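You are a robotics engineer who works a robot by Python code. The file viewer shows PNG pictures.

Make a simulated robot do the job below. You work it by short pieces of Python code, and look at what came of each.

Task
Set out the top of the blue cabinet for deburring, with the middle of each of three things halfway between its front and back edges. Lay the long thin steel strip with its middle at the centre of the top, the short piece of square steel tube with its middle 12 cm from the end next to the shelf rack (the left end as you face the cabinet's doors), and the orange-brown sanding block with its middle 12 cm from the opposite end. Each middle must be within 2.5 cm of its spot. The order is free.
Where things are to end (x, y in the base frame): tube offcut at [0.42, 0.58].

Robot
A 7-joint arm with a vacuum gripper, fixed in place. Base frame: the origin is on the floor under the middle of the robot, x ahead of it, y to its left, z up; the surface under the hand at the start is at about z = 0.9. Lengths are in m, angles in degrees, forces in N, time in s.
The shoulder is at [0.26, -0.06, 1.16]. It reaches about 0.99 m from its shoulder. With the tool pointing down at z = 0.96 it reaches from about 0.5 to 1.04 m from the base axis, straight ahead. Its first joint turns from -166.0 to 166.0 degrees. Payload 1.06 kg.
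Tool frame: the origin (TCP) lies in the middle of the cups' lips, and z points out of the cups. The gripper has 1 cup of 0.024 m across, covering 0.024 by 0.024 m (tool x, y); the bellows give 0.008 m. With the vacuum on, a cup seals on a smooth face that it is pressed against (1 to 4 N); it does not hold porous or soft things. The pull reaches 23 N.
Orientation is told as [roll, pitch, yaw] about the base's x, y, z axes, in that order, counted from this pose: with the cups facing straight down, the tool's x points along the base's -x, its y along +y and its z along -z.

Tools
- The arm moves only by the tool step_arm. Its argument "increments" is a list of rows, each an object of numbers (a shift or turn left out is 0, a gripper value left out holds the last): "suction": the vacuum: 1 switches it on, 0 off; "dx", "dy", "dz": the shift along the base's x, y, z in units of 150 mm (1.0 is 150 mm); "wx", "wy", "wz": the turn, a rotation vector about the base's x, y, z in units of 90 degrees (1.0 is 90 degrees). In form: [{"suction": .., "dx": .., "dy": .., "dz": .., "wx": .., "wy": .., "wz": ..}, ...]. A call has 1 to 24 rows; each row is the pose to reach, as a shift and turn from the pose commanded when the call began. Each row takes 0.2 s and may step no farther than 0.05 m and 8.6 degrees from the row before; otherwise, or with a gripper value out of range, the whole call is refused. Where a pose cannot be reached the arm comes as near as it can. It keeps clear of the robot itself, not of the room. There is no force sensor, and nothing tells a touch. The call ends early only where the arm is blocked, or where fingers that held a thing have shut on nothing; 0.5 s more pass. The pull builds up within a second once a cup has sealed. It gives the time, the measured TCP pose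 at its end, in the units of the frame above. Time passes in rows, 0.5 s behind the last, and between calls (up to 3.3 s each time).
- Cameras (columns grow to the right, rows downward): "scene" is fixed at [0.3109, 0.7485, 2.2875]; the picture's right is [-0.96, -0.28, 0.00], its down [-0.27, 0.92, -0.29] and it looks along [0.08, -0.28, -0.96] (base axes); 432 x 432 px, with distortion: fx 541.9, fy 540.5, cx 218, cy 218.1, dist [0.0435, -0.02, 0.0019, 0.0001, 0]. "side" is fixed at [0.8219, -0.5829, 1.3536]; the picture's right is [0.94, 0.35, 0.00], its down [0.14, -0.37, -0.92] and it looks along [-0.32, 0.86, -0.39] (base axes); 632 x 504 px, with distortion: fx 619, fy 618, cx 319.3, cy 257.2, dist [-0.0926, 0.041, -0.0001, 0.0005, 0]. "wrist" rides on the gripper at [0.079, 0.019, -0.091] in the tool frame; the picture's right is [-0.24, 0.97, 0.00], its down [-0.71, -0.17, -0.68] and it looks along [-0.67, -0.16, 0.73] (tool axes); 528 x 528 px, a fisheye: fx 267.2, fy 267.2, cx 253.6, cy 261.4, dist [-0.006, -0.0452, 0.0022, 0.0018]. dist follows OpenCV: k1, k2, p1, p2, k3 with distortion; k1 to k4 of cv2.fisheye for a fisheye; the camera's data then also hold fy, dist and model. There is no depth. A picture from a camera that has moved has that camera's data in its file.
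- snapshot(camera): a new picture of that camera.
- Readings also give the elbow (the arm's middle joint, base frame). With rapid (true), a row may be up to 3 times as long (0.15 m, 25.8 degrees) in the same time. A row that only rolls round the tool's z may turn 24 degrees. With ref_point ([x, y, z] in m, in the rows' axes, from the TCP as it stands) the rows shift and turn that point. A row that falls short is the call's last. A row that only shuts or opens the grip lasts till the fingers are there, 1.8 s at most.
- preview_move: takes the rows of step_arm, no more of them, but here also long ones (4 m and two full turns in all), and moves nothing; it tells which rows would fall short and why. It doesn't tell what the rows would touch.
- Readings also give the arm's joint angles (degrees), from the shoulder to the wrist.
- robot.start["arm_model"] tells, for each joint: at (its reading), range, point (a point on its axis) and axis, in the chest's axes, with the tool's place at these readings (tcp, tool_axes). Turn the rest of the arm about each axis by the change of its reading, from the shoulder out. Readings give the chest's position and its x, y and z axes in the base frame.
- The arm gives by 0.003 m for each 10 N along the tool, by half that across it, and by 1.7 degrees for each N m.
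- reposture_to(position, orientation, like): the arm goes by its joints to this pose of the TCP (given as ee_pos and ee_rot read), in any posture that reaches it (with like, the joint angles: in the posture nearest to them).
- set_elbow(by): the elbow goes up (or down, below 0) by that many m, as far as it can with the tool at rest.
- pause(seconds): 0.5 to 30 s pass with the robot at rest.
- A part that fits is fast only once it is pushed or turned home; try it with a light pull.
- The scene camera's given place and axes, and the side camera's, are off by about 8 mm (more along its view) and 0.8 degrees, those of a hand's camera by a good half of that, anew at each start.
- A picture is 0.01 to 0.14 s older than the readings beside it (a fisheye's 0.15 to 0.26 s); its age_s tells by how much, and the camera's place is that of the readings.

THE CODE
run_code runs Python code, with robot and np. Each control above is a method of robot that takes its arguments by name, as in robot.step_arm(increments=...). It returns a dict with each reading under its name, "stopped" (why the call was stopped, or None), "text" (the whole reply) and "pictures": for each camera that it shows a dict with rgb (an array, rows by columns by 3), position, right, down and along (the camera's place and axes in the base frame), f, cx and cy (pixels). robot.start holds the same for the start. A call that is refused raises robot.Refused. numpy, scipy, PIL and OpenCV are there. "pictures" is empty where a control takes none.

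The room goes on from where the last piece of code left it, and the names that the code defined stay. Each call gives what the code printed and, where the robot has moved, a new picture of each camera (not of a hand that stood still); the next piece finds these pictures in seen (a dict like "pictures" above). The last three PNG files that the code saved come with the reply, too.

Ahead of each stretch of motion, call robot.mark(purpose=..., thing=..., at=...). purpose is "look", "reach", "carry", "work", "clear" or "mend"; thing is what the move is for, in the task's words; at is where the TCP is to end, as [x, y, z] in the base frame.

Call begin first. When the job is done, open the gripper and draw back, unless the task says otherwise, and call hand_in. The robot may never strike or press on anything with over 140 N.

Request:
begin()

```text
The code runs in /workdir/runs/start0.
time_s: 0.0
ee_pos: [0.4828, 0.2371, 1.1931]
ee_rot: [0.0, 0.0, -0.1]
joint angles: [-63.1, 0.5, 0.7, 125.1, 0.0, 54.5, 63.8]
elbow: [0.2792, -0.0238, 1.5723]
chest position: [0.2608, -0.0003, 1.1595]
chest axes: [[1.0, 0.0, -0.0008], [0.0, 1.0, -0.0002], [0.0008, 0.0002, 1.0]]
at 0 s; pictures: scene, wrist, side
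```

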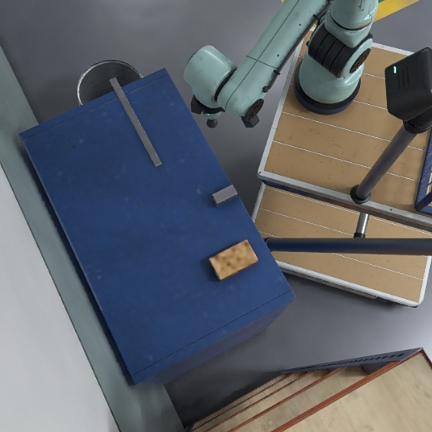

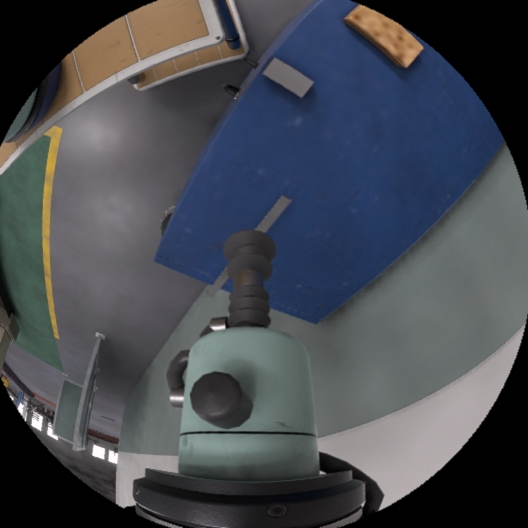

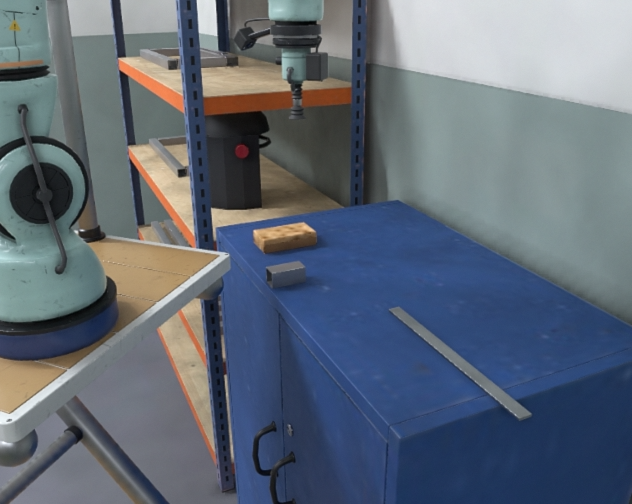

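```python
import cv2, json
from PIL import Image
S=robot.start
print(S.keys())
for k,v in S.items():
    if k!='pictures': print(k, v)
for c,p in S['pictures'].items():
    print(c,{k:(v if k!='rgb' else v.shape) for k,v in p.items()})
for c in ['scene','side','wrist']:
    im=S['pictures'][c]['rgb']
    Image.fromarray(im).resize((im.shape[1]*2,im.shape[0]*2),Image.LANCZOS).save(f'{c}_2x.png')
```

```text
dict_keys(['stopped', 'text', 'time_s', 'ee_pos', 'ee_rot', 'joint angles', 'elbow', 'chest position', 'chest axes', 'pictures', 'arm_model'])
stopped None
text time_s: 0.0
ee_pos: [0.4828, 0.2371, 1.1931]
ee_rot: [0.0, 0.0, -0.1]
joint angles: [-63.1, 0.5, 0.7, 125.1, 0.0, 54.5, 63.8]
elbow: [0.2792, -0.0238, 1.5723]
chest position: [0.2608, -0.0003, 1.1595]
chest axes: [[1.0, 0.0, -0.0008], [0.0, 1.0, -0.0002], [0.0008, 0.0002, 1.0]]
time_s 0.0
ee_pos [0.4828, 0.2371, 1.1931]
ee_rot [0.0, 0.0, -0.1]
joint angles [-63.1, 0.5, 0.7, 125.1, 0.0, 54.5, 63.8]
elbow [0.2792, -0.0238, 1.5723]
chest position [0.2608, -0.0003, 1.1595]
chest axes [[1.0, 0.0, -0.0008], [0.0, 1.0, -0.0002], [0.0008, 0.0002, 1.0]]
arm_model {'at': [-63.09, 0.45, 0.7, 125.08, -0.01, 54.47, 63.79], 'range': [[-164.0, 164.0], [-84.0, 118.0], [-147.0, 147.0], [2.0, 147.0], [-164.0, 164.0], [-115.0, 115.0], [-172.0, 172.0]], 'point': [[-0.0008, -0.0602, -0.1495], [-0.001, -0.0602, 0.0005], [-0.0006, -0.0593, 0.1246], [0.0176, -0.0219, 0.4136], [0.07, 0.0844, 0.3777], [0.2208, 0.2363, 0.233], [0.2208, 0.2363, 0.163]], 'axis': [[0.0008, 0.0002, -1.0], [-0.8917, 0.4526, -0.0007], [0.0027, 0.0069, 1.0], [-0.8972, 0.4417, -0.0006], [0.3599, 0.7302, -0.5808], [-0.8972, 0.4416, -0.0007], [0.0008, 0.0001, -1.0]], 'slides': [False, False, False, False, False, False, False], 'tcp': [0.2209, 0.2364, 0.035], 'tool_axes':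 [[-1.0, 0.0, -0.0008], [0.0, 1.0, 0.0001], [0.0008, 0.0001, -1.0]]}
scene {'position': array([0.3109, 0.7485, 2.2875]), 'right': array([-0.9588, -0.284 ,  0.    ]), 'down': array([-0.2714,  0.9163, -0.2946]), 'along': array([ 0.0837, -0.2825, -0.9556]), 'f': 541.9, 'cx': 218.0, 'cy': 218.1, 'fy': 540.5, 'dist': array([ 0.0435, -0.02  ,  0.0019,  0.0001,  0.    ]), 'model': 'radial', 'age_s': 0.017, 'rgb': (432, 432, 3)}
wrist {'position': array([0.4042, 0.2581, 1.2843]), 'right': array([ 0.2362,  0.9718, -0.0011]), 'down': array([ 0.7089, -0.1715,  0.6841]), 'along': array([ 0.6646, -0.1625, -0.7294]), 'f': 267.2, 'cx': 253.6, 'cy': 261.4, 'fy': 267.2, 'dist': array([-0.006 , -0.0452,  0.0022,  0.0018]), 'model': 'fisheye', 'age_s': 0.187, 'rgb': (528, 528, 3)}
side {'position': array([ 0.8219, -0.5829,  1.3536]), 'right': array([0.9363, 0.3513, 0.    ]), 'down': array([ 0.1371, -0.3655, -0.9206]), 'along': array([-0.3234,  0.862 , -0.3904]), 'f': 619.0, 'cx': 319.3, 'cy': 257.2, 'fy': 618.0, 'dist': array([-0.0926,  0.041 , -0.0001,  0.0005,  0.    ]), 'model': 'radial', 'age_s': 0.043, 'rgb': (504, 632, 3)}
at 0 s; pictures: scene_2x.png, side_2x.png, wrist_2x.png
```

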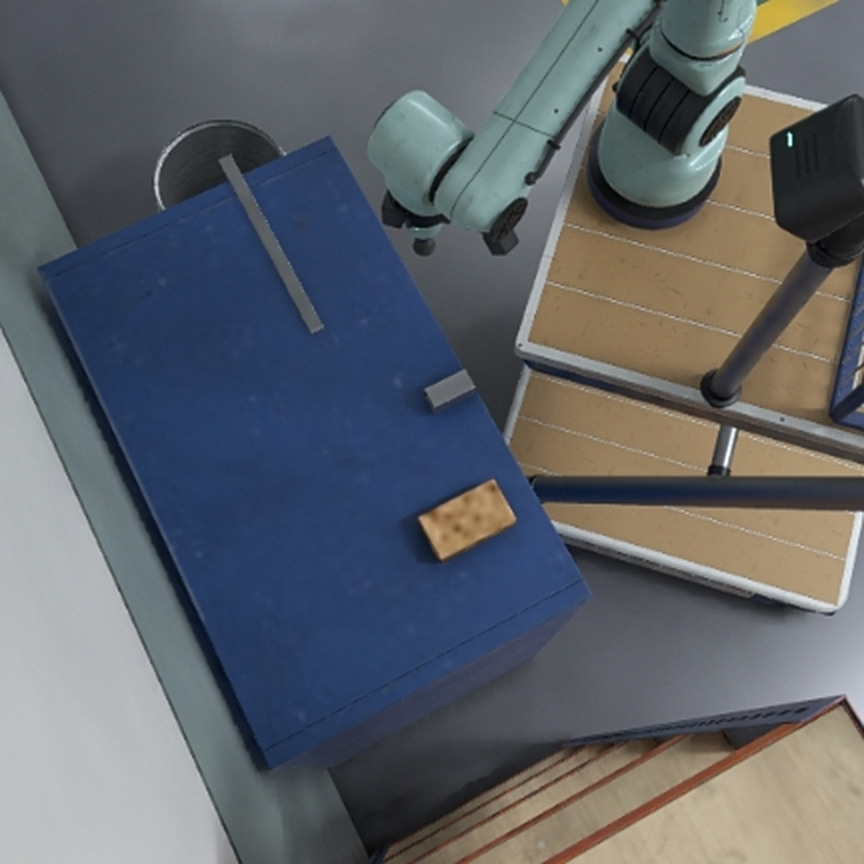

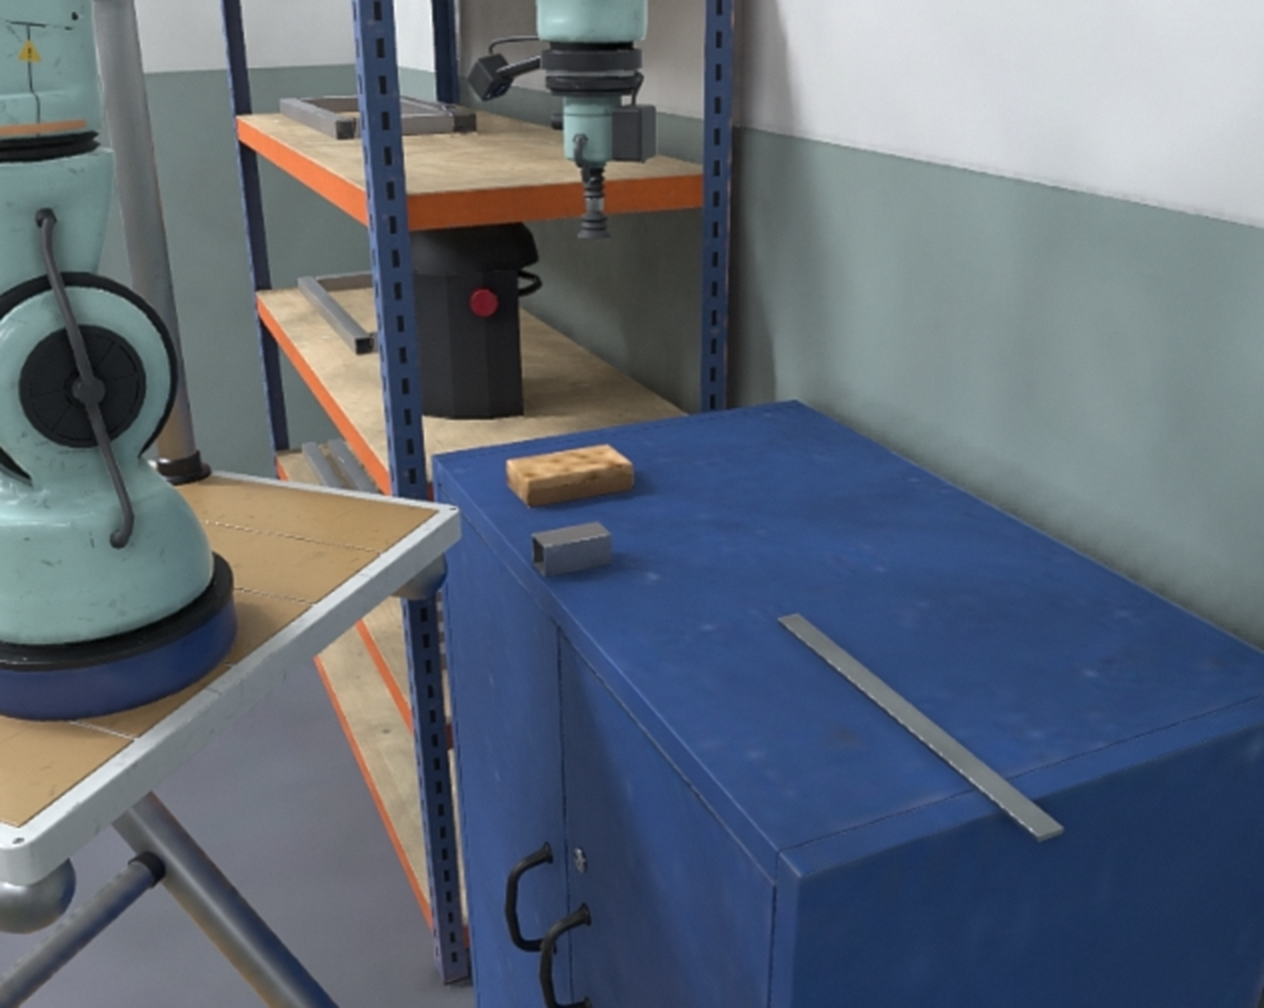

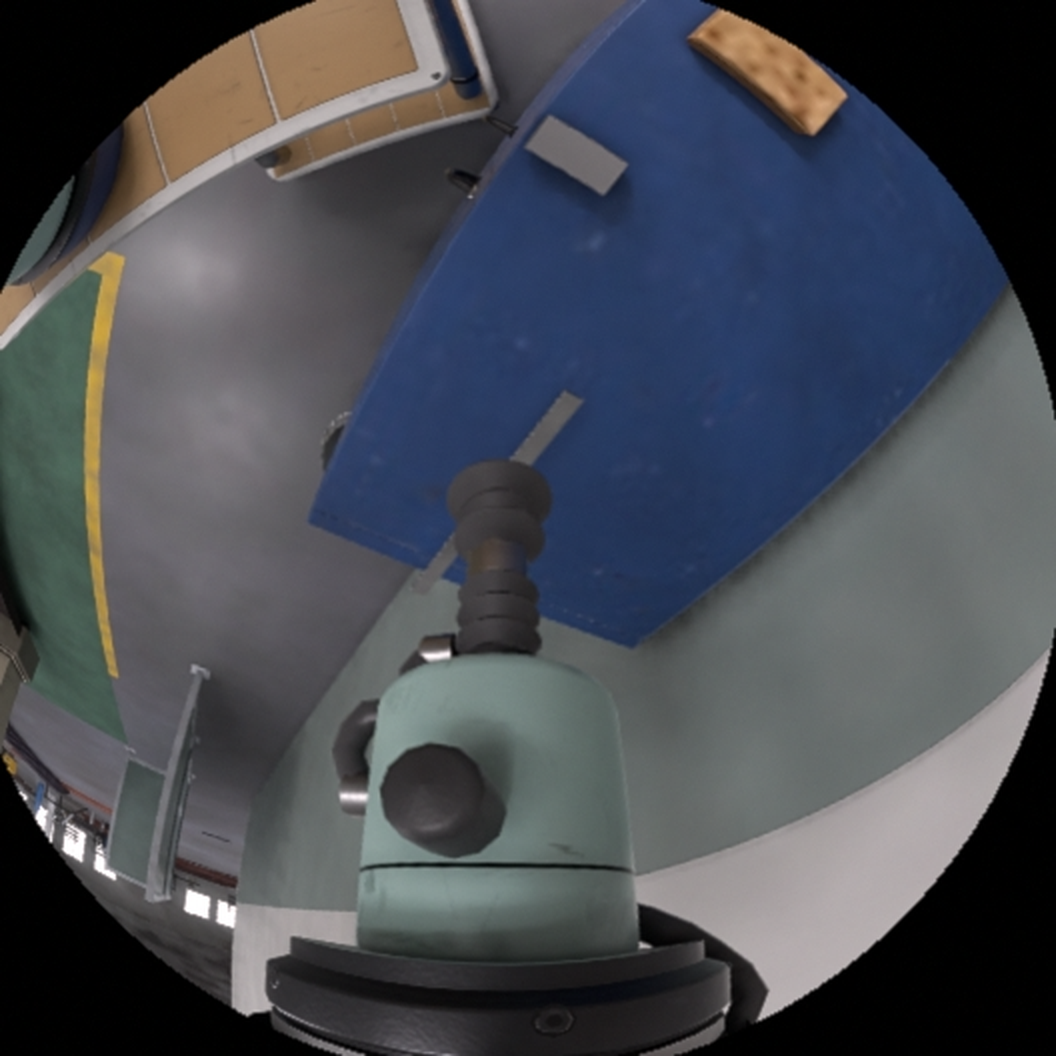

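```python
from PIL import ImageDraw
def crop(im,x0,y0,x1,y1,s,grid=10,gain=1.0):
    a=np.clip(im.astype(float)*gain,0,255).astype(np.uint8)
    I=Image.fromarray(a).crop((x0,y0,x1,y1)).resize(((x1-x0)*s,(y1-y0)*s),Image.BICUBIC)
    d=ImageDraw.Draw(I)
    if grid:
        for x in range((x0//grid+1)*grid,x1,grid):
            X=(x-x0+0.5)*s; d.line([(X,0),(X,6)],fill=(255,255,0)); d.text((X-8,7),str(x),fill=(255,255,0))
            for y in range((y0//grid+1)*grid,y1,grid):
                Y=(y-y0+0.5)*s; d.point([(X,Y),(X+1,Y),(X,Y+1),(X-1,Y),(X,Y-1)],fill=(255,255,0))
        for y in range((y0//grid+1)*grid,y1,grid):
            Y=(y-y0+0.5)*s; d.line([(0,Y),(6,Y)],fill=(255,255,0)); d.text((8,Y-5),str(y),fill=(255,255,0))
    return I
P=S['pictures']
# average some snapshots to lower the grain
avg={}
for c in ['scene','side','wrist']:
    ims=[robot.snapshot(camera=c)['pictures'][c]['rgb'].astype(float) for i in range(4)]
    avg[c]=np.mean(ims,0).round().astype(np.uint8)
crop(avg['scene'],90,55,190,180,8).save('a.png')
crop(avg['scene'],195,170,305,310,8).save('b.png')
crop(avg['side'],205,190,345,300,8).save('c.png')
```

```text
at 0 s; pictures: a.png, b.png, c.png
```

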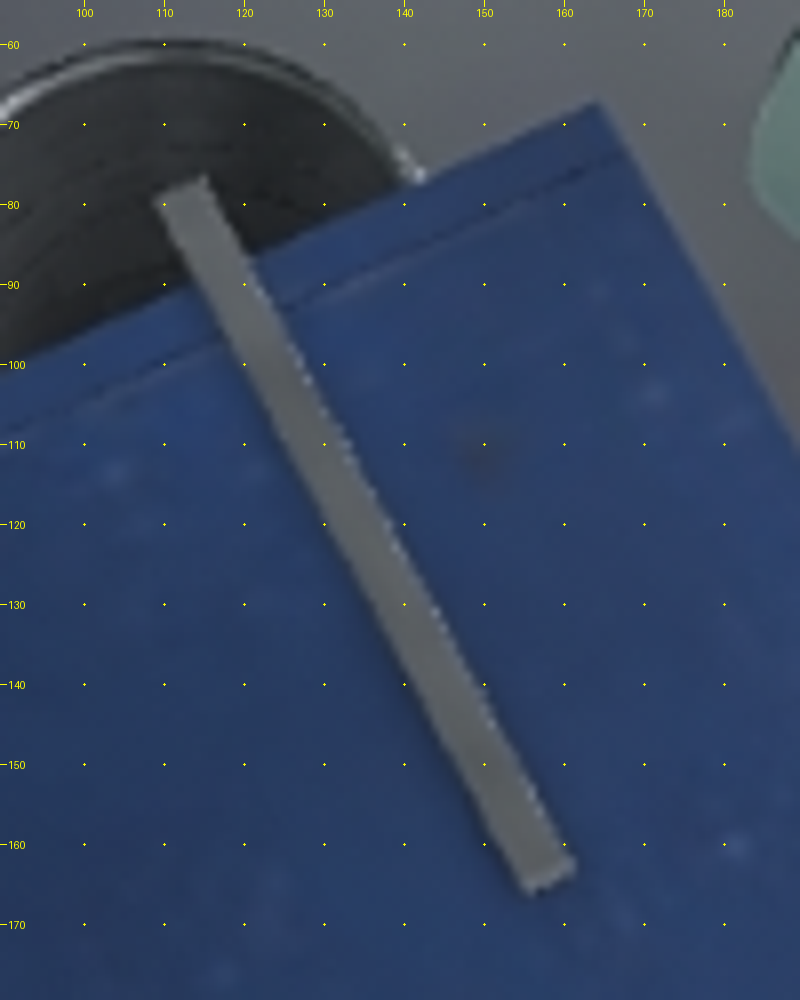

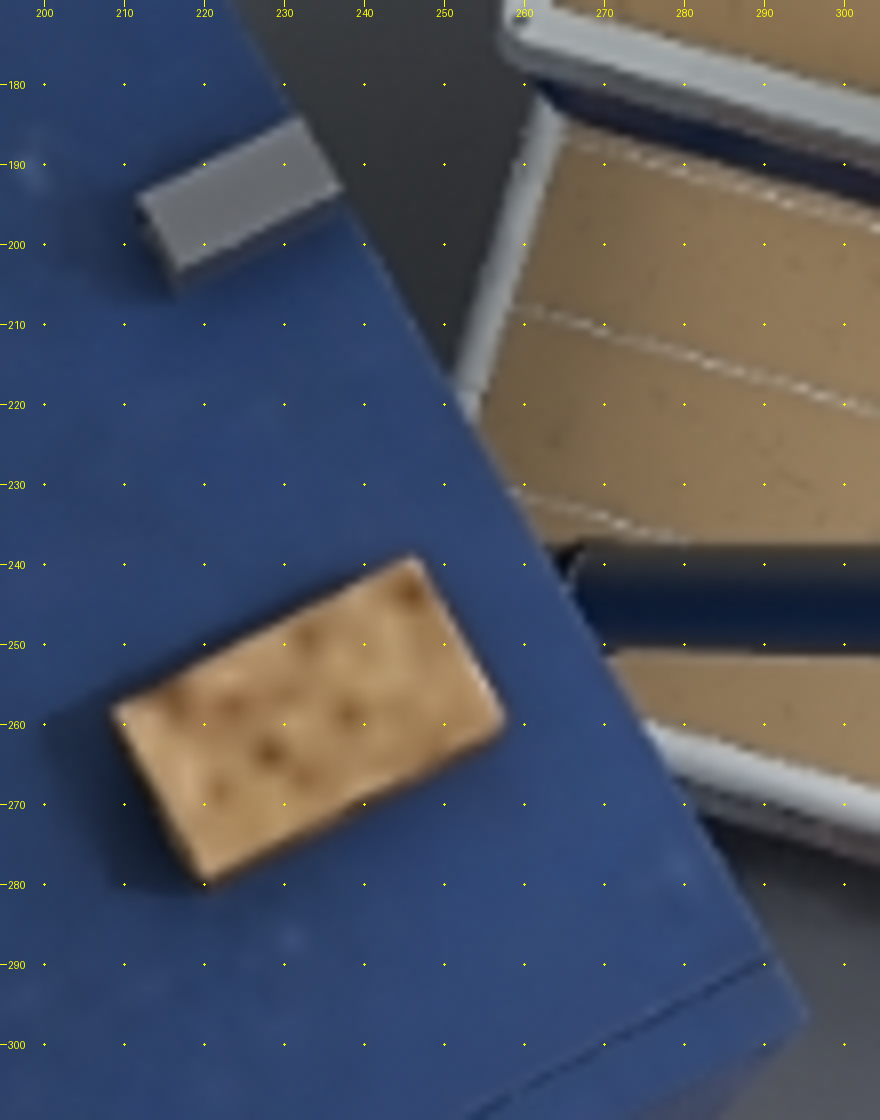

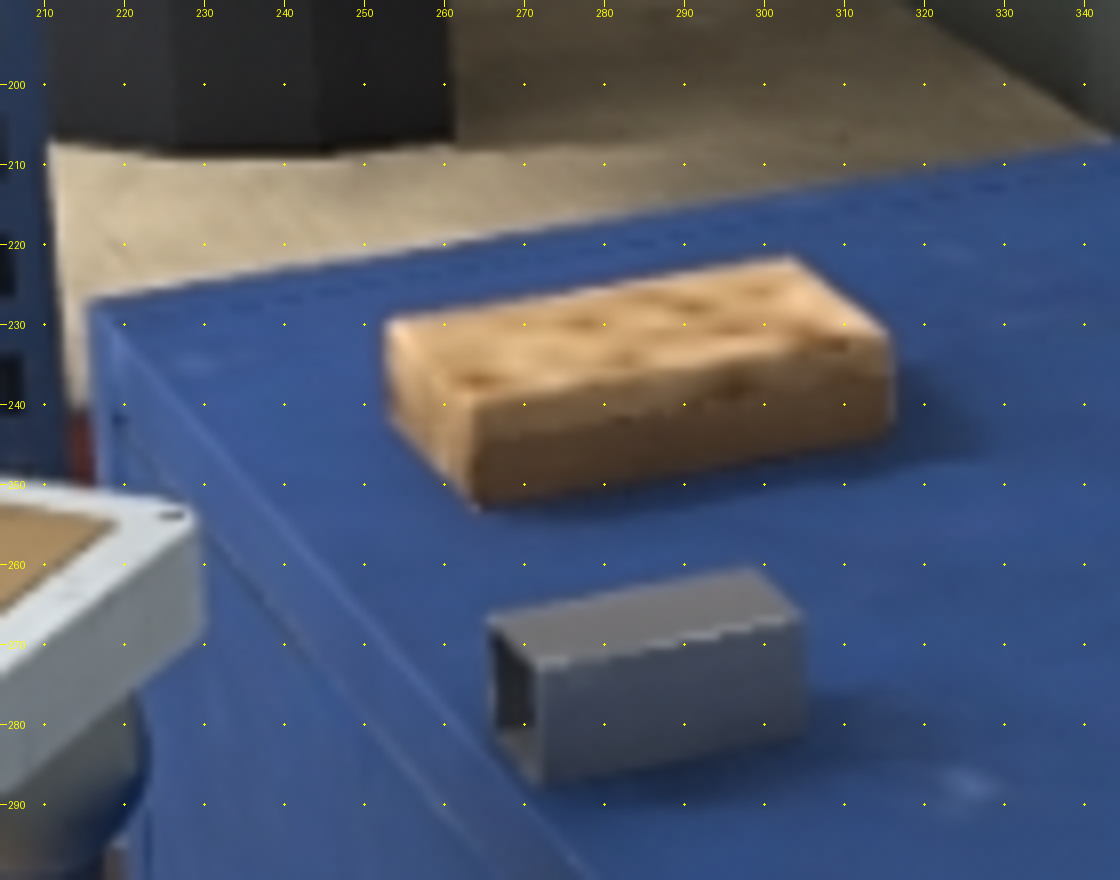

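```python
def tile(ims,cols):
    w=max(i.width for i in ims);h=max(i.height for i in ims)
    rows=(len(ims)+cols-1)//cols
    T=Image.new('RGB',(w*cols,h*rows))
    for k,i in enumerate(ims): T.paste(i,((k%cols)*w,(k//cols)*h))
    return T
tile([crop(avg['scene'],0,110,50,160,10,gain=1.6),crop(avg['scene'],110,355,160,405,10,gain=1.8),crop(avg['side'],375,180,425,230,10,gain=1.5),crop(avg['side'],370,405,420,455,10,gain=1.5)],2).save('a.png')
crop(avg['side'],380,295,545,430,7).save('b.png')
crop(avg['wrist'],250,0,435,110,6).save('c.png')
```

```text
at 0 s; pictures: a.png, b.png, c.png
```

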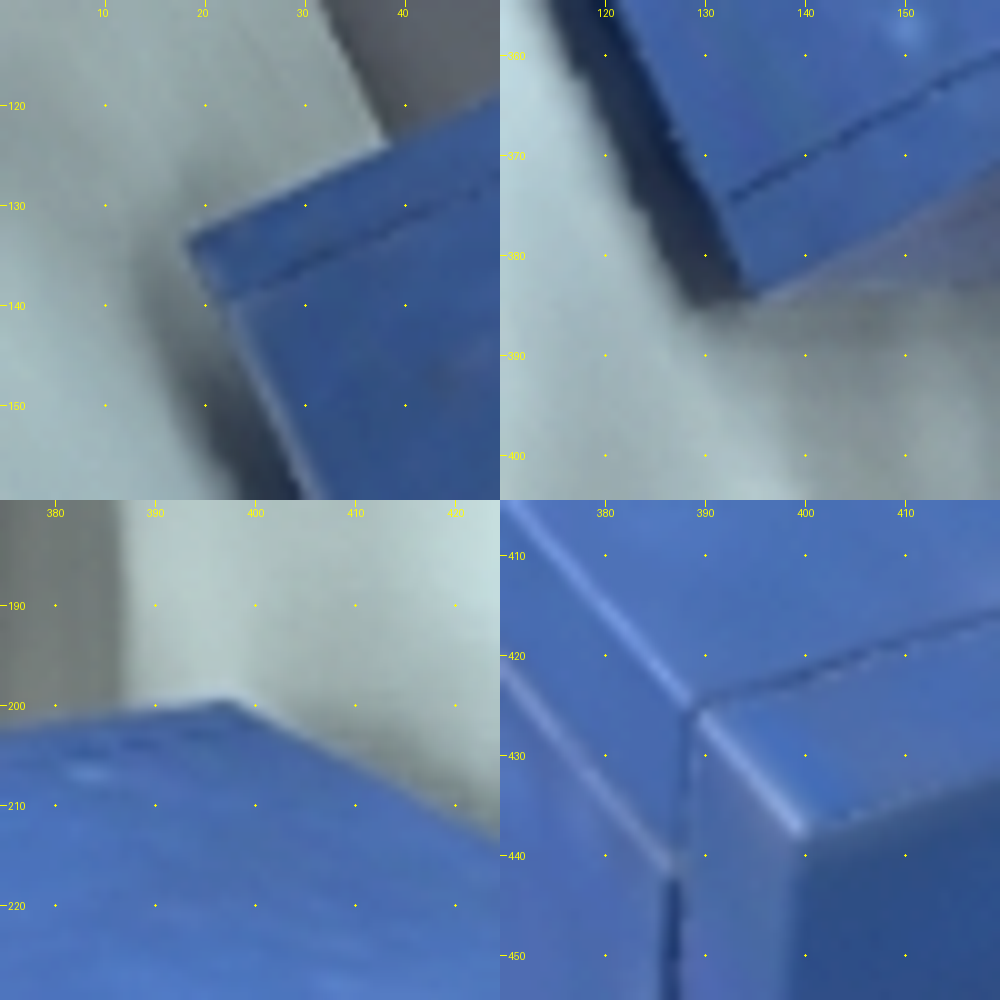

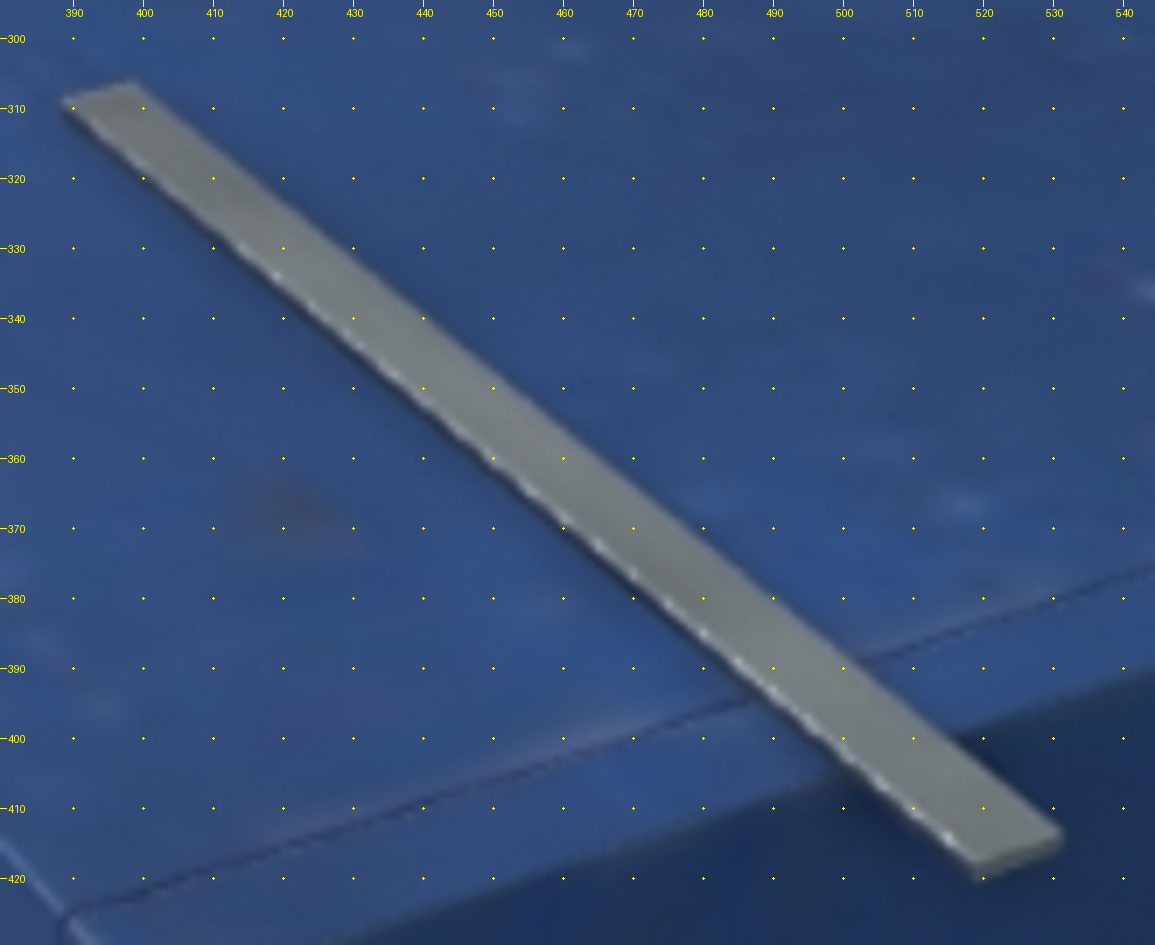

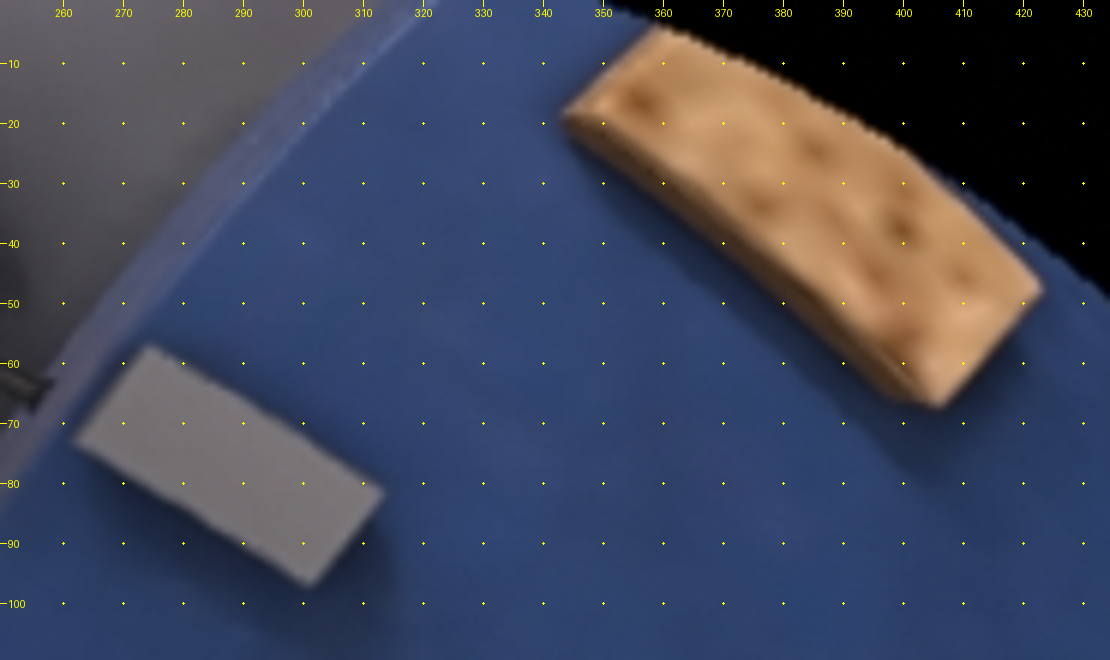

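```python
crop(avg['wrist'],145,185,335,335,6).save('a.png')
tile([crop(avg['scene'],185,95,235,145,10,gain=1.6),crop(avg['side'],272,80,322,130,10,gain=1.3)],2).save('b.png')
crop(avg['scene'],0,50,320,400,3,grid=20,gain=1.7).save('c.png')
```

```text
at 0 s; pictures: a.png, b.png, c.png
```

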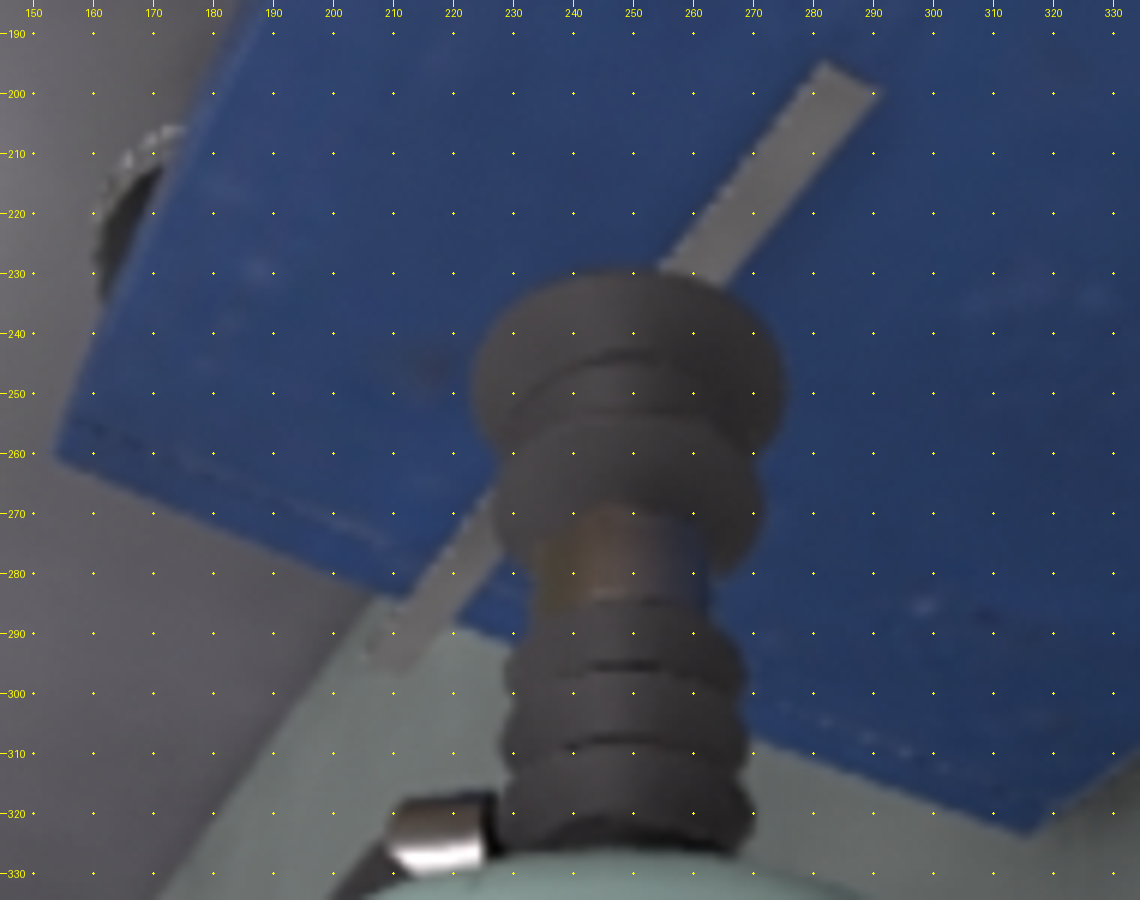

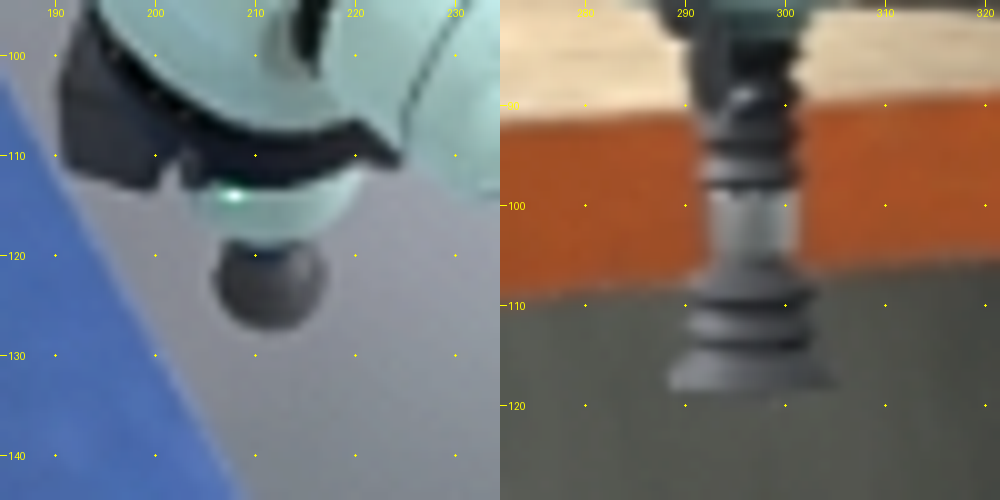

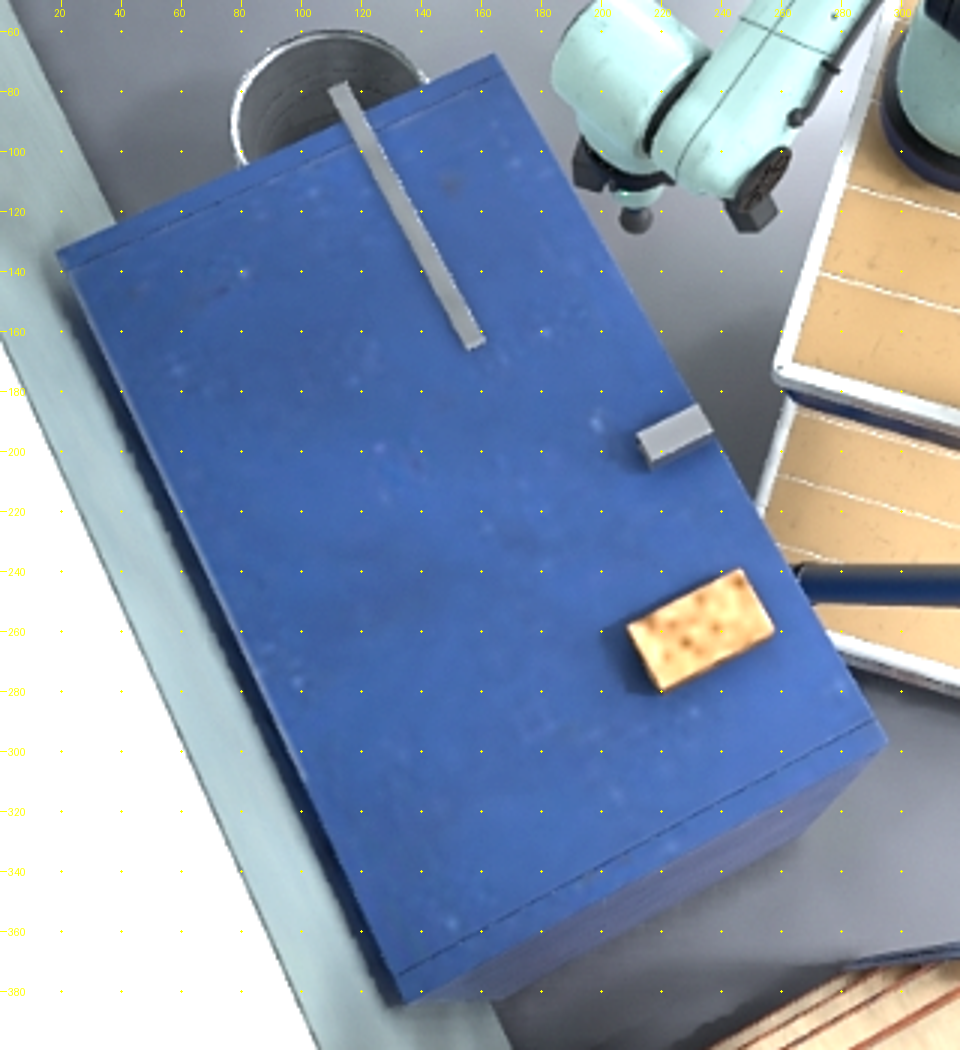

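```python
from scipy.spatial.transform import Rotation as Ro
from scipy.optimize import least_squares
np.set_printoptions(precision=4,suppress=True,linewidth=160)
def camR(p):
    R=np.array([p['right'],p['down'],p['along']]).T
    U,_,V=np.linalg.svd(R); return U@V
def cam(p,d=np.zeros(6)):
    # correction d in camera's own axes
    R=camR(p); return dict(R=R@Ro.from_rotvec(d[3:]).as_matrix(),t=np.array(p['position'])+R@d[:3],K=np.array([[p['f'],0,p['cx']],[0,p['fy'],p['cy']],[0,0,1.]]),dist=np.array(p['dist'],float),model=p['model'])
def proj(c,X):
    X=np.atleast_2d(X); Y=(X-c['t'])@c['R']
    if c['model']=='fisheye':
        r=np.hypot(Y[:,0],Y[:,1]); th=np.arctan2(r,Y[:,2]); k=c['dist']
        td=th*(1+k[0]*th**2+k[1]*th**4+k[2]*th**6+k[3]*th**8)
        u=Y[:,:2]*(td/np.maximum(r,1e-12))[:,None]
        return u*[c['K'][0,0],c['K'][1,1]]+c['K'][:2,2]
    return cv2.projectPoints(Y.reshape(-1,1,3),np.zeros(3),np.zeros(3),c['K'],c['dist'])[0].reshape(-1,2)
def ray(c,uv):
    uv=np.array(uv,float).reshape(-1,1,2)
    n=(cv2.fisheye.undistortPoints(uv,c['K'],c['dist']) if c['model']=='fisheye' else cv2.undistortPoints(uv,c['K'],c['dist'])).reshape(-1,2)
    d=np.c_[n,np.ones(len(n))]@c['R'].T
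    return d/np.linalg.norm(d,axis=1)[:,None]
def onz(c,uv,z):
    d=ray(c,uv); return c['t']+d*((z-c['t'][2])/d[:,2])[:,None]
obs={
'cFR':dict(scene=(164.3,67.0),side=(399.8,438),wrist=(153.3,261)),
'cBR':dict(scene=(18,133.5),wrist=(316,324.2)),
'cFL':dict(scene=(295.5,296.7),side=(215.5,227)),
'cBL':dict(scene=(134.7,384.5),side=(397.5,199.5)),
'sFL':dict(scene=(161.7,163),side=(388.3,308.7),wrist=(281.7,194.5)),
'sBL':dict(scene=(155.5,166.3),side=(398.7,306),wrist=(291.7,199.7)),
'sFR':dict(scene=(115,76.2),side=(519,418.3),wrist=(205,294.5)),
'sBR':dict(scene=(108.5,79.3),side=(531.3,413.3),wrist=(212,297)),
'tFR':dict(scene=(232.2,184.2),side=(271.5,272.5),wrist=(261.5,73)),
'tFL':dict(scene=(237.5,193),side=(265.3,266.7),wrist=(274,56.7)),
'tBR':dict(scene=(211.5,194.3),side=(304.8,266.5),wrist=(301.3,97.5)),
'tBL':dict(scene=(216.5,203.3),side=(298.3,260.5),wrist=(313.7,81.5)),
'bFR':dict(scene=(246.5,238.7),side=(263.5,239.5),wrist=(343,18.3)),
'bFL':dict(scene=(258,259.7),side=(252.7,229.5)),
'bBR':dict(scene=(208.2,258.2),side=(315.8,231.3),wrist=(406,67.5)),
'bBL':dict(scene=(220,280),side=(303.3,221.5),wrist=(423.5,47.5)),
'tFR0':dict(side=(271.8,287.8)),'tBR0':dict(side=(305,281.3)),'bFR0':dict(side=(264,253.3)),'bBR0':dict(side=(316,244.3)),
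'tcp':dict(scene=(211.4,122.2),side=(296.7,117.8)),
}
def rect(q):
    x,y,z,a,L,W=q  # a: direction of 'back'; L front-back size, W left-right
    u=np.array([np.cos(a),np.sin(a),0]);v=np.array([-np.sin(a),np.cos(a),0]);c=np.array([x,y,z])
    return {'FR':c-u*L/2-v*W/2,'FL':c-u*L/2+v*W/2,'BR':c+u*L/2-v*W/2,'BL':c+u*L/2+v*W/2}
names=['scene','side','wrist']
def pts(x):
    D={}
    for i,n in enumerate('cstb'):
        for k,v in rect(x[18+6*i:24+6*i]).items():
            D[n+k]=v; D[n+k+'0']=np.r_[v[:2],x[20]]
    D['tcp']=np.array(S['ee_pos']); return D
def res(x,show=False):
    C={n:cam(P[n],x[6*i:6*i+6]) for i,n in enumerate(names)}
    D=pts(x); r=[]
    for k,o in obs.items():
        for n,uv in o.items():
            e=proj(C[n],D[k])[0]-uv; r+=list(e/0.5)
            if show: print(k,n,e.round(1),end='; ')
    for i,s in enumerate([1,1,0.55]):
        r+=list(x[6*i:6*i+3]/(np.array([.005,.005,.008])*s))+list(x[6*i+3:6*i+6]/(np.radians(.5)*s))
    return np.array(r)
x0=np.r_[np.zeros(18),.6,.4,.9,.75,.45,.75, .65,.1,.903,.75,.02,.28, .4,.3,.925,.75,.06,.025, .35,.45,.93,.75,.11,.06]
sol=least_squares(res,x0); x=sol.x; res(x,True); print()
cov=np.linalg.inv(sol.jac.T@sol.jac); sd=np.sqrt(np.diag(cov))
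print(x.reshape(-1,6)); print(sd.reshape(-1,6)); print(sol.cost)
cab=x[18:24];a=cab[3];u=np.array([np.cos(a),np.sin(a)]);v=np.array([-np.sin(a),np.cos(a)])
print('tube goal',cab[:2]+v*(cab[5]/2-.12),'block goal',cab[:2]-v*(cab[5]/2-.12), np.degrees(x[21::6]))
print(proj(cam(P['wrist'],x[12:18]),S['ee_pos']),proj(cam(P['wrist']),S['ee_pos']))
```

```text
cFR scene [ 0.  -0.5]; cFR side [ 0.2 -0.5]; cFR wrist [-0.1 -0.1]; cBR scene [-0.2 -0.3]; cBR wrist [ 0.  -0.1]; cFL scene [ 0.3 -0.1]; cFL side [-0.1 -0.6]; cBL scene [-0.1 -0.4]; cBL side [ 0.1 -0.4]; sFL scene [-0.1  0.4]; sFL side [-0.4 -0.3]; sFL wrist [0.2 0.2]; sBL scene [-0.3  0.2]; sBL side [-0.2 -0. ]; sBL wrist [-0.5  0.4]; sFR scene [-0.2  0.3]; sFR side [-0.3 -0.1]; sFR wrist [ 0. -0.]; sBR scene [ 0.2 -0.1]; sBR side [0.1 0.5]; sBR wrist [0.5 0.4]; tFR scene [0.  0.2]; tFR side [-0.3  0.1]; tFR wrist [0.1 0.1]; tFL scene [-0.1  0.5]; tFL side [ 0.1 -0.4]; tFL wrist [-0.3  0.2]; tBR scene [0.2 0.3]; tBR side [ 0.3 -0.1]; tBR wrist [-0.2 -0.4]; tBL scene [0.3 0.5]; tBL side [ 0.3 -0.2]; tBL wrist [-0.4  0.1]; bFR scene [-0.2 -0.6]; bFR side [-0.5  0.7]; bFR wrist [ 2.3 -0.3]; bFL scene [ 0.4 -0.5]; bFL side [-0.8  0.1]; bBR scene [-0.2  0.1]; bBR side [ 0.7 -0.1]; bBR wrist [-0.7  0.2]; bBL scene [-0.1 -0.1]; bBL side [ 0.3 -0.2]; bBL wrist [-0.6 -0.7]; tFR0 side [0.  0.4]; tBR0 side [0.3 0.4]; bFR0 side [-0.4  0.8]; bBR0 side [0.6 0.3]; tcp scene [0.  0.2]; tcp side [ 0.1 -0.2]; 
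[[ 0.0013  0.0052  0.0068 -0.0113 -0.0044 -0.0056]
 [-0.0016 -0.0004 -0.0026 -0.0024  0.004   0.0044]
 [ 0.0036  0.0031 -0.0073 -0.0034  0.0007 -0.0011]
 [ 0.6078  0.3939  0.897   0.7812  0.453   0.7559]
 [ 0.7374  0.1553  0.901   0.7798  0.0193  0.3038]
 [ 0.4312  0.3     0.9259  0.7797  0.0616  0.0289]
 [ 0.3599  0.4607  0.9255  0.7921  0.1117  0.0632]]
[[0.0036 0.0038 0.0065 0.0031 0.0028 0.0033]
 [0.003  0.0019 0.0052 0.0018 0.0032 0.0026]
 [0.0016 0.0016 0.0014 0.0025 0.0032 0.0031]
 [0.0015 0.0019 0.002  0.0032 0.0025 0.004 ]
 [0.0017 0.0018 0.002  0.0038 0.0006 0.0017]
 [0.0011 0.0014 0.0018 0.0088 0.0006 0.0006]
 [0.0014 0.0019 0.0019 0.0069 0.0008 0.0009]]
39.77416937364751
tube goal [0.4262 0.5771] block goal [0.7894 0.2108] [44.7584 44.68   44.6737 45.3859]
[[242.3768 247.6844]] [[249.8093 254.6866]]
at 0 s; pictures: none, as the robot has not moved
```

```python
def toolR(rot): return Ro.from_euler('xyz',rot,degrees=True).as_matrix()@np.diag([-1.,1,-1])
ang=np.linspace(0,2*np.pi,180)
def lip(pos,rot,r=0.012): return np.array(pos)+np.c_[r*np.cos(ang),r*np.sin(ang),0*ang]@toolR(rot).T
def res2(x):
    q=proj(cam(P['wrist'],x[12:18]),lip(S['ee_pos'],S['ee_rot']))
    return np.r_[res(x),((q[:,0].min()+q[:,0].max())/2-249.25)/1.5,(q[:,1].min()-228.7)/3,(np.ptp(q[:,0])-53.1)/1.0]
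sol=least_squares(res2,x); x=sol.x; print(x.reshape(-1,6),sol.cost,res2(x)[-3:])
C={n:cam(P[n],x[6*i:6*i+6]) for i,n in enumerate(names)}
def tri(lst):
    A=np.zeros((3,3));b=np.zeros(3)
    for c,uv in lst:
        d=ray(c,uv)[0];M=np.eye(3)-np.outer(d,d);A+=M;b+=M@c['t']
    X=np.linalg.solve(A,b); return X,[ (proj(c,X)[0]-uv).round(1) for c,uv in lst]
print('platform corner bolt',tri([(C['scene'],(260.3,172.8)),(C['side'],(226,253.7)),(C['wrist'],(217.7,37.7))]))
def rows(path,p0,suction=None):
    out=[]
    for p in path:
        d=(np.array(p[:3])-p0)/0.15
        r=dict(dx=float(d[0]),dy=float(d[1]),dz=float(d[2]))
        if len(p)>3: r['wz']=float(p[3]/90)
        if suction is not None: r['suction']=suction
        out.append(r)
    return out
p0=np.array(S['ee_pos'])
print(robot.preview_move(increments=rows([[.431,.30,.98],[.431,.3,.92],[.431,.3,1.0],[.424,.578,1.0],[.424,.578,.92],[.36,.46,1.0],[.36,.46,.92],[.79,.21,1.0],[.79,.21,.92],[.737,.155,.897],[.608,.394,.897]],p0))['text'])
```

```text
[[ 0.0014  0.006   0.0136 -0.0089 -0.0045 -0.0057]
 [-0.0022 -0.001  -0.003  -0.0038  0.0044  0.0054]
 [ 0.0007  0.0029 -0.005  -0.0042  0.0024  0.0006]
 [ 0.6082  0.391   0.8971  0.7811  0.4514  0.7529]
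 [ 0.7375  0.1533  0.901   0.7802  0.0193  0.3029]
 [ 0.4321  0.2975  0.9261  0.7791  0.0614  0.0288]
 [ 0.3612  0.4577  0.9255  0.7914  0.1114  0.0631]] 47.086452957509835 [-0.8803 -0.4209 -2.7887]
platform corner bolt (array([0.3579, 0.2289, 0.966 ]), [array([-0.4, -0.1]), array([0.1, 0.1]), array([-0.4, -0.7])])
every row is in reach
at 0 s; pictures: scene, wrist, side
```

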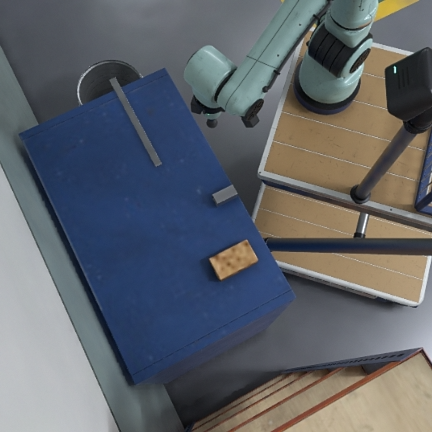

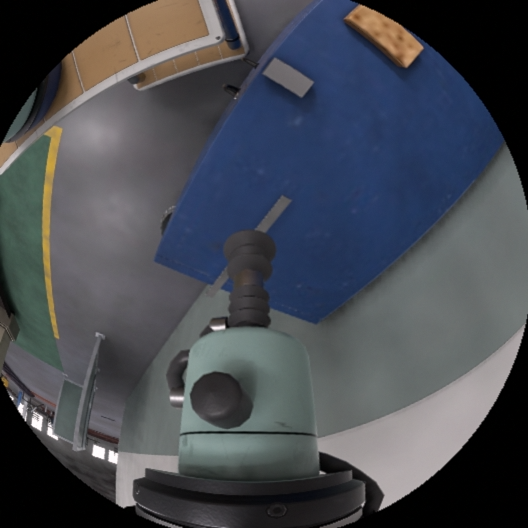

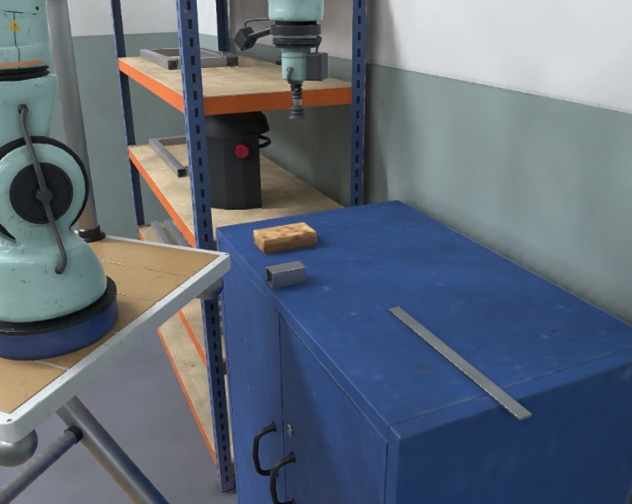

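```python
cmd=np.array(S['ee_pos'],float); log=[]
def resample(poly,step=0.04,minrows=2):
    poly=np.array(poly,float); s=np.r_[0,np.cumsum(np.linalg.norm(np.diff(poly[:,:3],axis=0),axis=1))]
    n=minrows
    while True:
        t=np.arange(1,n+1)/n; f=0.35*t+0.65*(0.5-0.5*np.cos(np.pi*t))
        if np.diff(np.r_[0,f]).max()*s[-1]<=step: break
        n+=1
    return np.array([np.interp(f*s[-1],s,poly[:,k]) for k in range(poly.shape[1])]).T
def bez(*Ps,n=100):
    from math import comb
    Ps=np.array(Ps,float);m=len(Ps)-1;t=np.linspace(0,1,n)[:,None]
    return sum(comb(m,i)*t**i*(1-t)**(m-i)*Ps[i] for i in range(m+1))
def go(path,suction=None):
    global cmd,last
    rr=rows(path,cmd)
    if suction is not None:
        for i,r in enumerate(rr): r['suction']=suction[i] if hasattr(suction,'__len__') else suction
    last=robot.step_arm(increments=rr); cmd=np.array(path[-1][:3],float); log.append(last)
    print(last['text'],'\nstopped',last['stopped'],'cmd',cmd); return last
tg=np.array([0.432,0.2985,0.962])
robot.mark(purpose='reach',thing='short piece of square steel tube',at=[0.432,0.2985,0.923])
r=go(resample(bez(cmd,[tg[0],tg[1],1.08],tg),0.04))
```

```text
time_s: 2.8
ee_pos: [0.4322, 0.2973, 0.9615]
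ee_rot: [0.0, 0.1, -0.1]
joint angles: [-71.9, 29.7, 2.7, 133.0, -4.3, 17.4, 78.3]
elbow: [0.3329, 0.1673, 1.4989]
joints allow a turn about the tool's z of: [110.0, -310.0]
chest position: [0.2608, 0.0001, 1.1595]
chest axes: [[1.0, 0.0, -0.0008], [0.0, 1.0, -0.0005], [0.0008, 0.0005, 1.0]] 
stopped None cmd [0.432  0.2985 0.962 ]
at 3 s; pictures: scene, wrist, side
```

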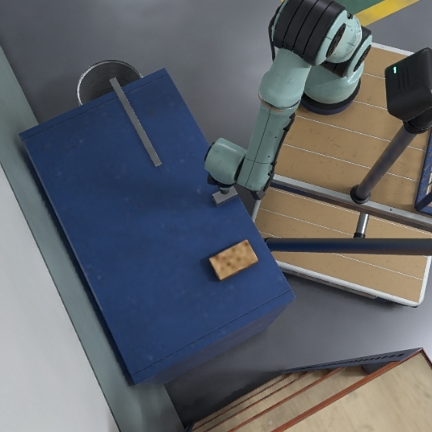

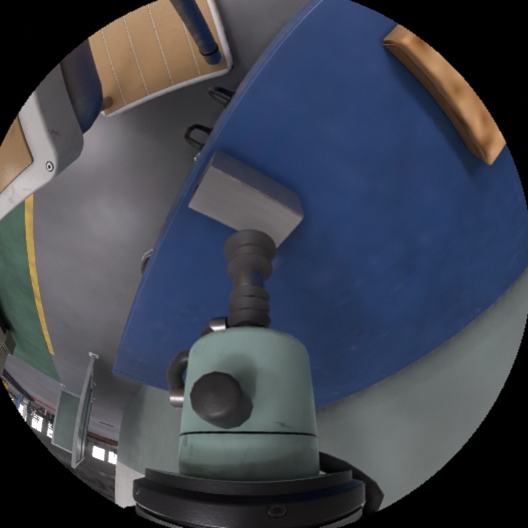

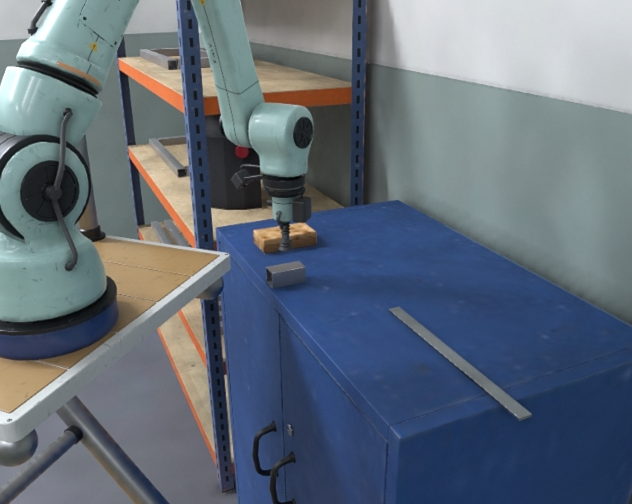

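```python
def snap(c,n=4):
    ps=[robot.snapshot(camera=c)['pictures'][c] for i in range(n)]
    p=dict(ps[-1]); p['rgb']=np.mean([q['rgb'].astype(float) for q in ps],0).round().astype(np.uint8); return p
def CC(p,n): i=names.index(n); return cam(p,x[6*i:6*i+6])
def over(p,n,box,s,Xs,gain=1.3,grid=10):
    I=crop(p['rgb'],*box,s,gain=gain,grid=grid); d=ImageDraw.Draw(I)
    if len(Xs):
      for q in proj(CC(p,n),np.array(Xs)):
        X,Y=(q[0]-box[0]+.5)*s,(q[1]-box[1]+.5)*s; d.ellipse([X-1.5,Y-1.5,X+1.5,Y+1.5],fill=(255,0,0))
    return I
V1={c:snap(c) for c in names}; R1=last
D=pts(x); Xs=[v for k,v in D.items() if k[0]=='t' and k!='tcp']+list(lip(last['ee_pos'],last['ee_rot'])[::15])
over(V1['wrist'],'wrist',(175,140,320,285),7,Xs).save('a.png')
over(V1['side'],'side',(250,215,325,295),12,Xs).save('b.png')
over(V1['wrist'],'wrist',(0,0,528,528),2,list(D.values())+[[0.3579, 0.2289, 0.966 ]],grid=20).save('c.png')
```

```text
at 3 s; pictures: a.png, b.png, c.png
```

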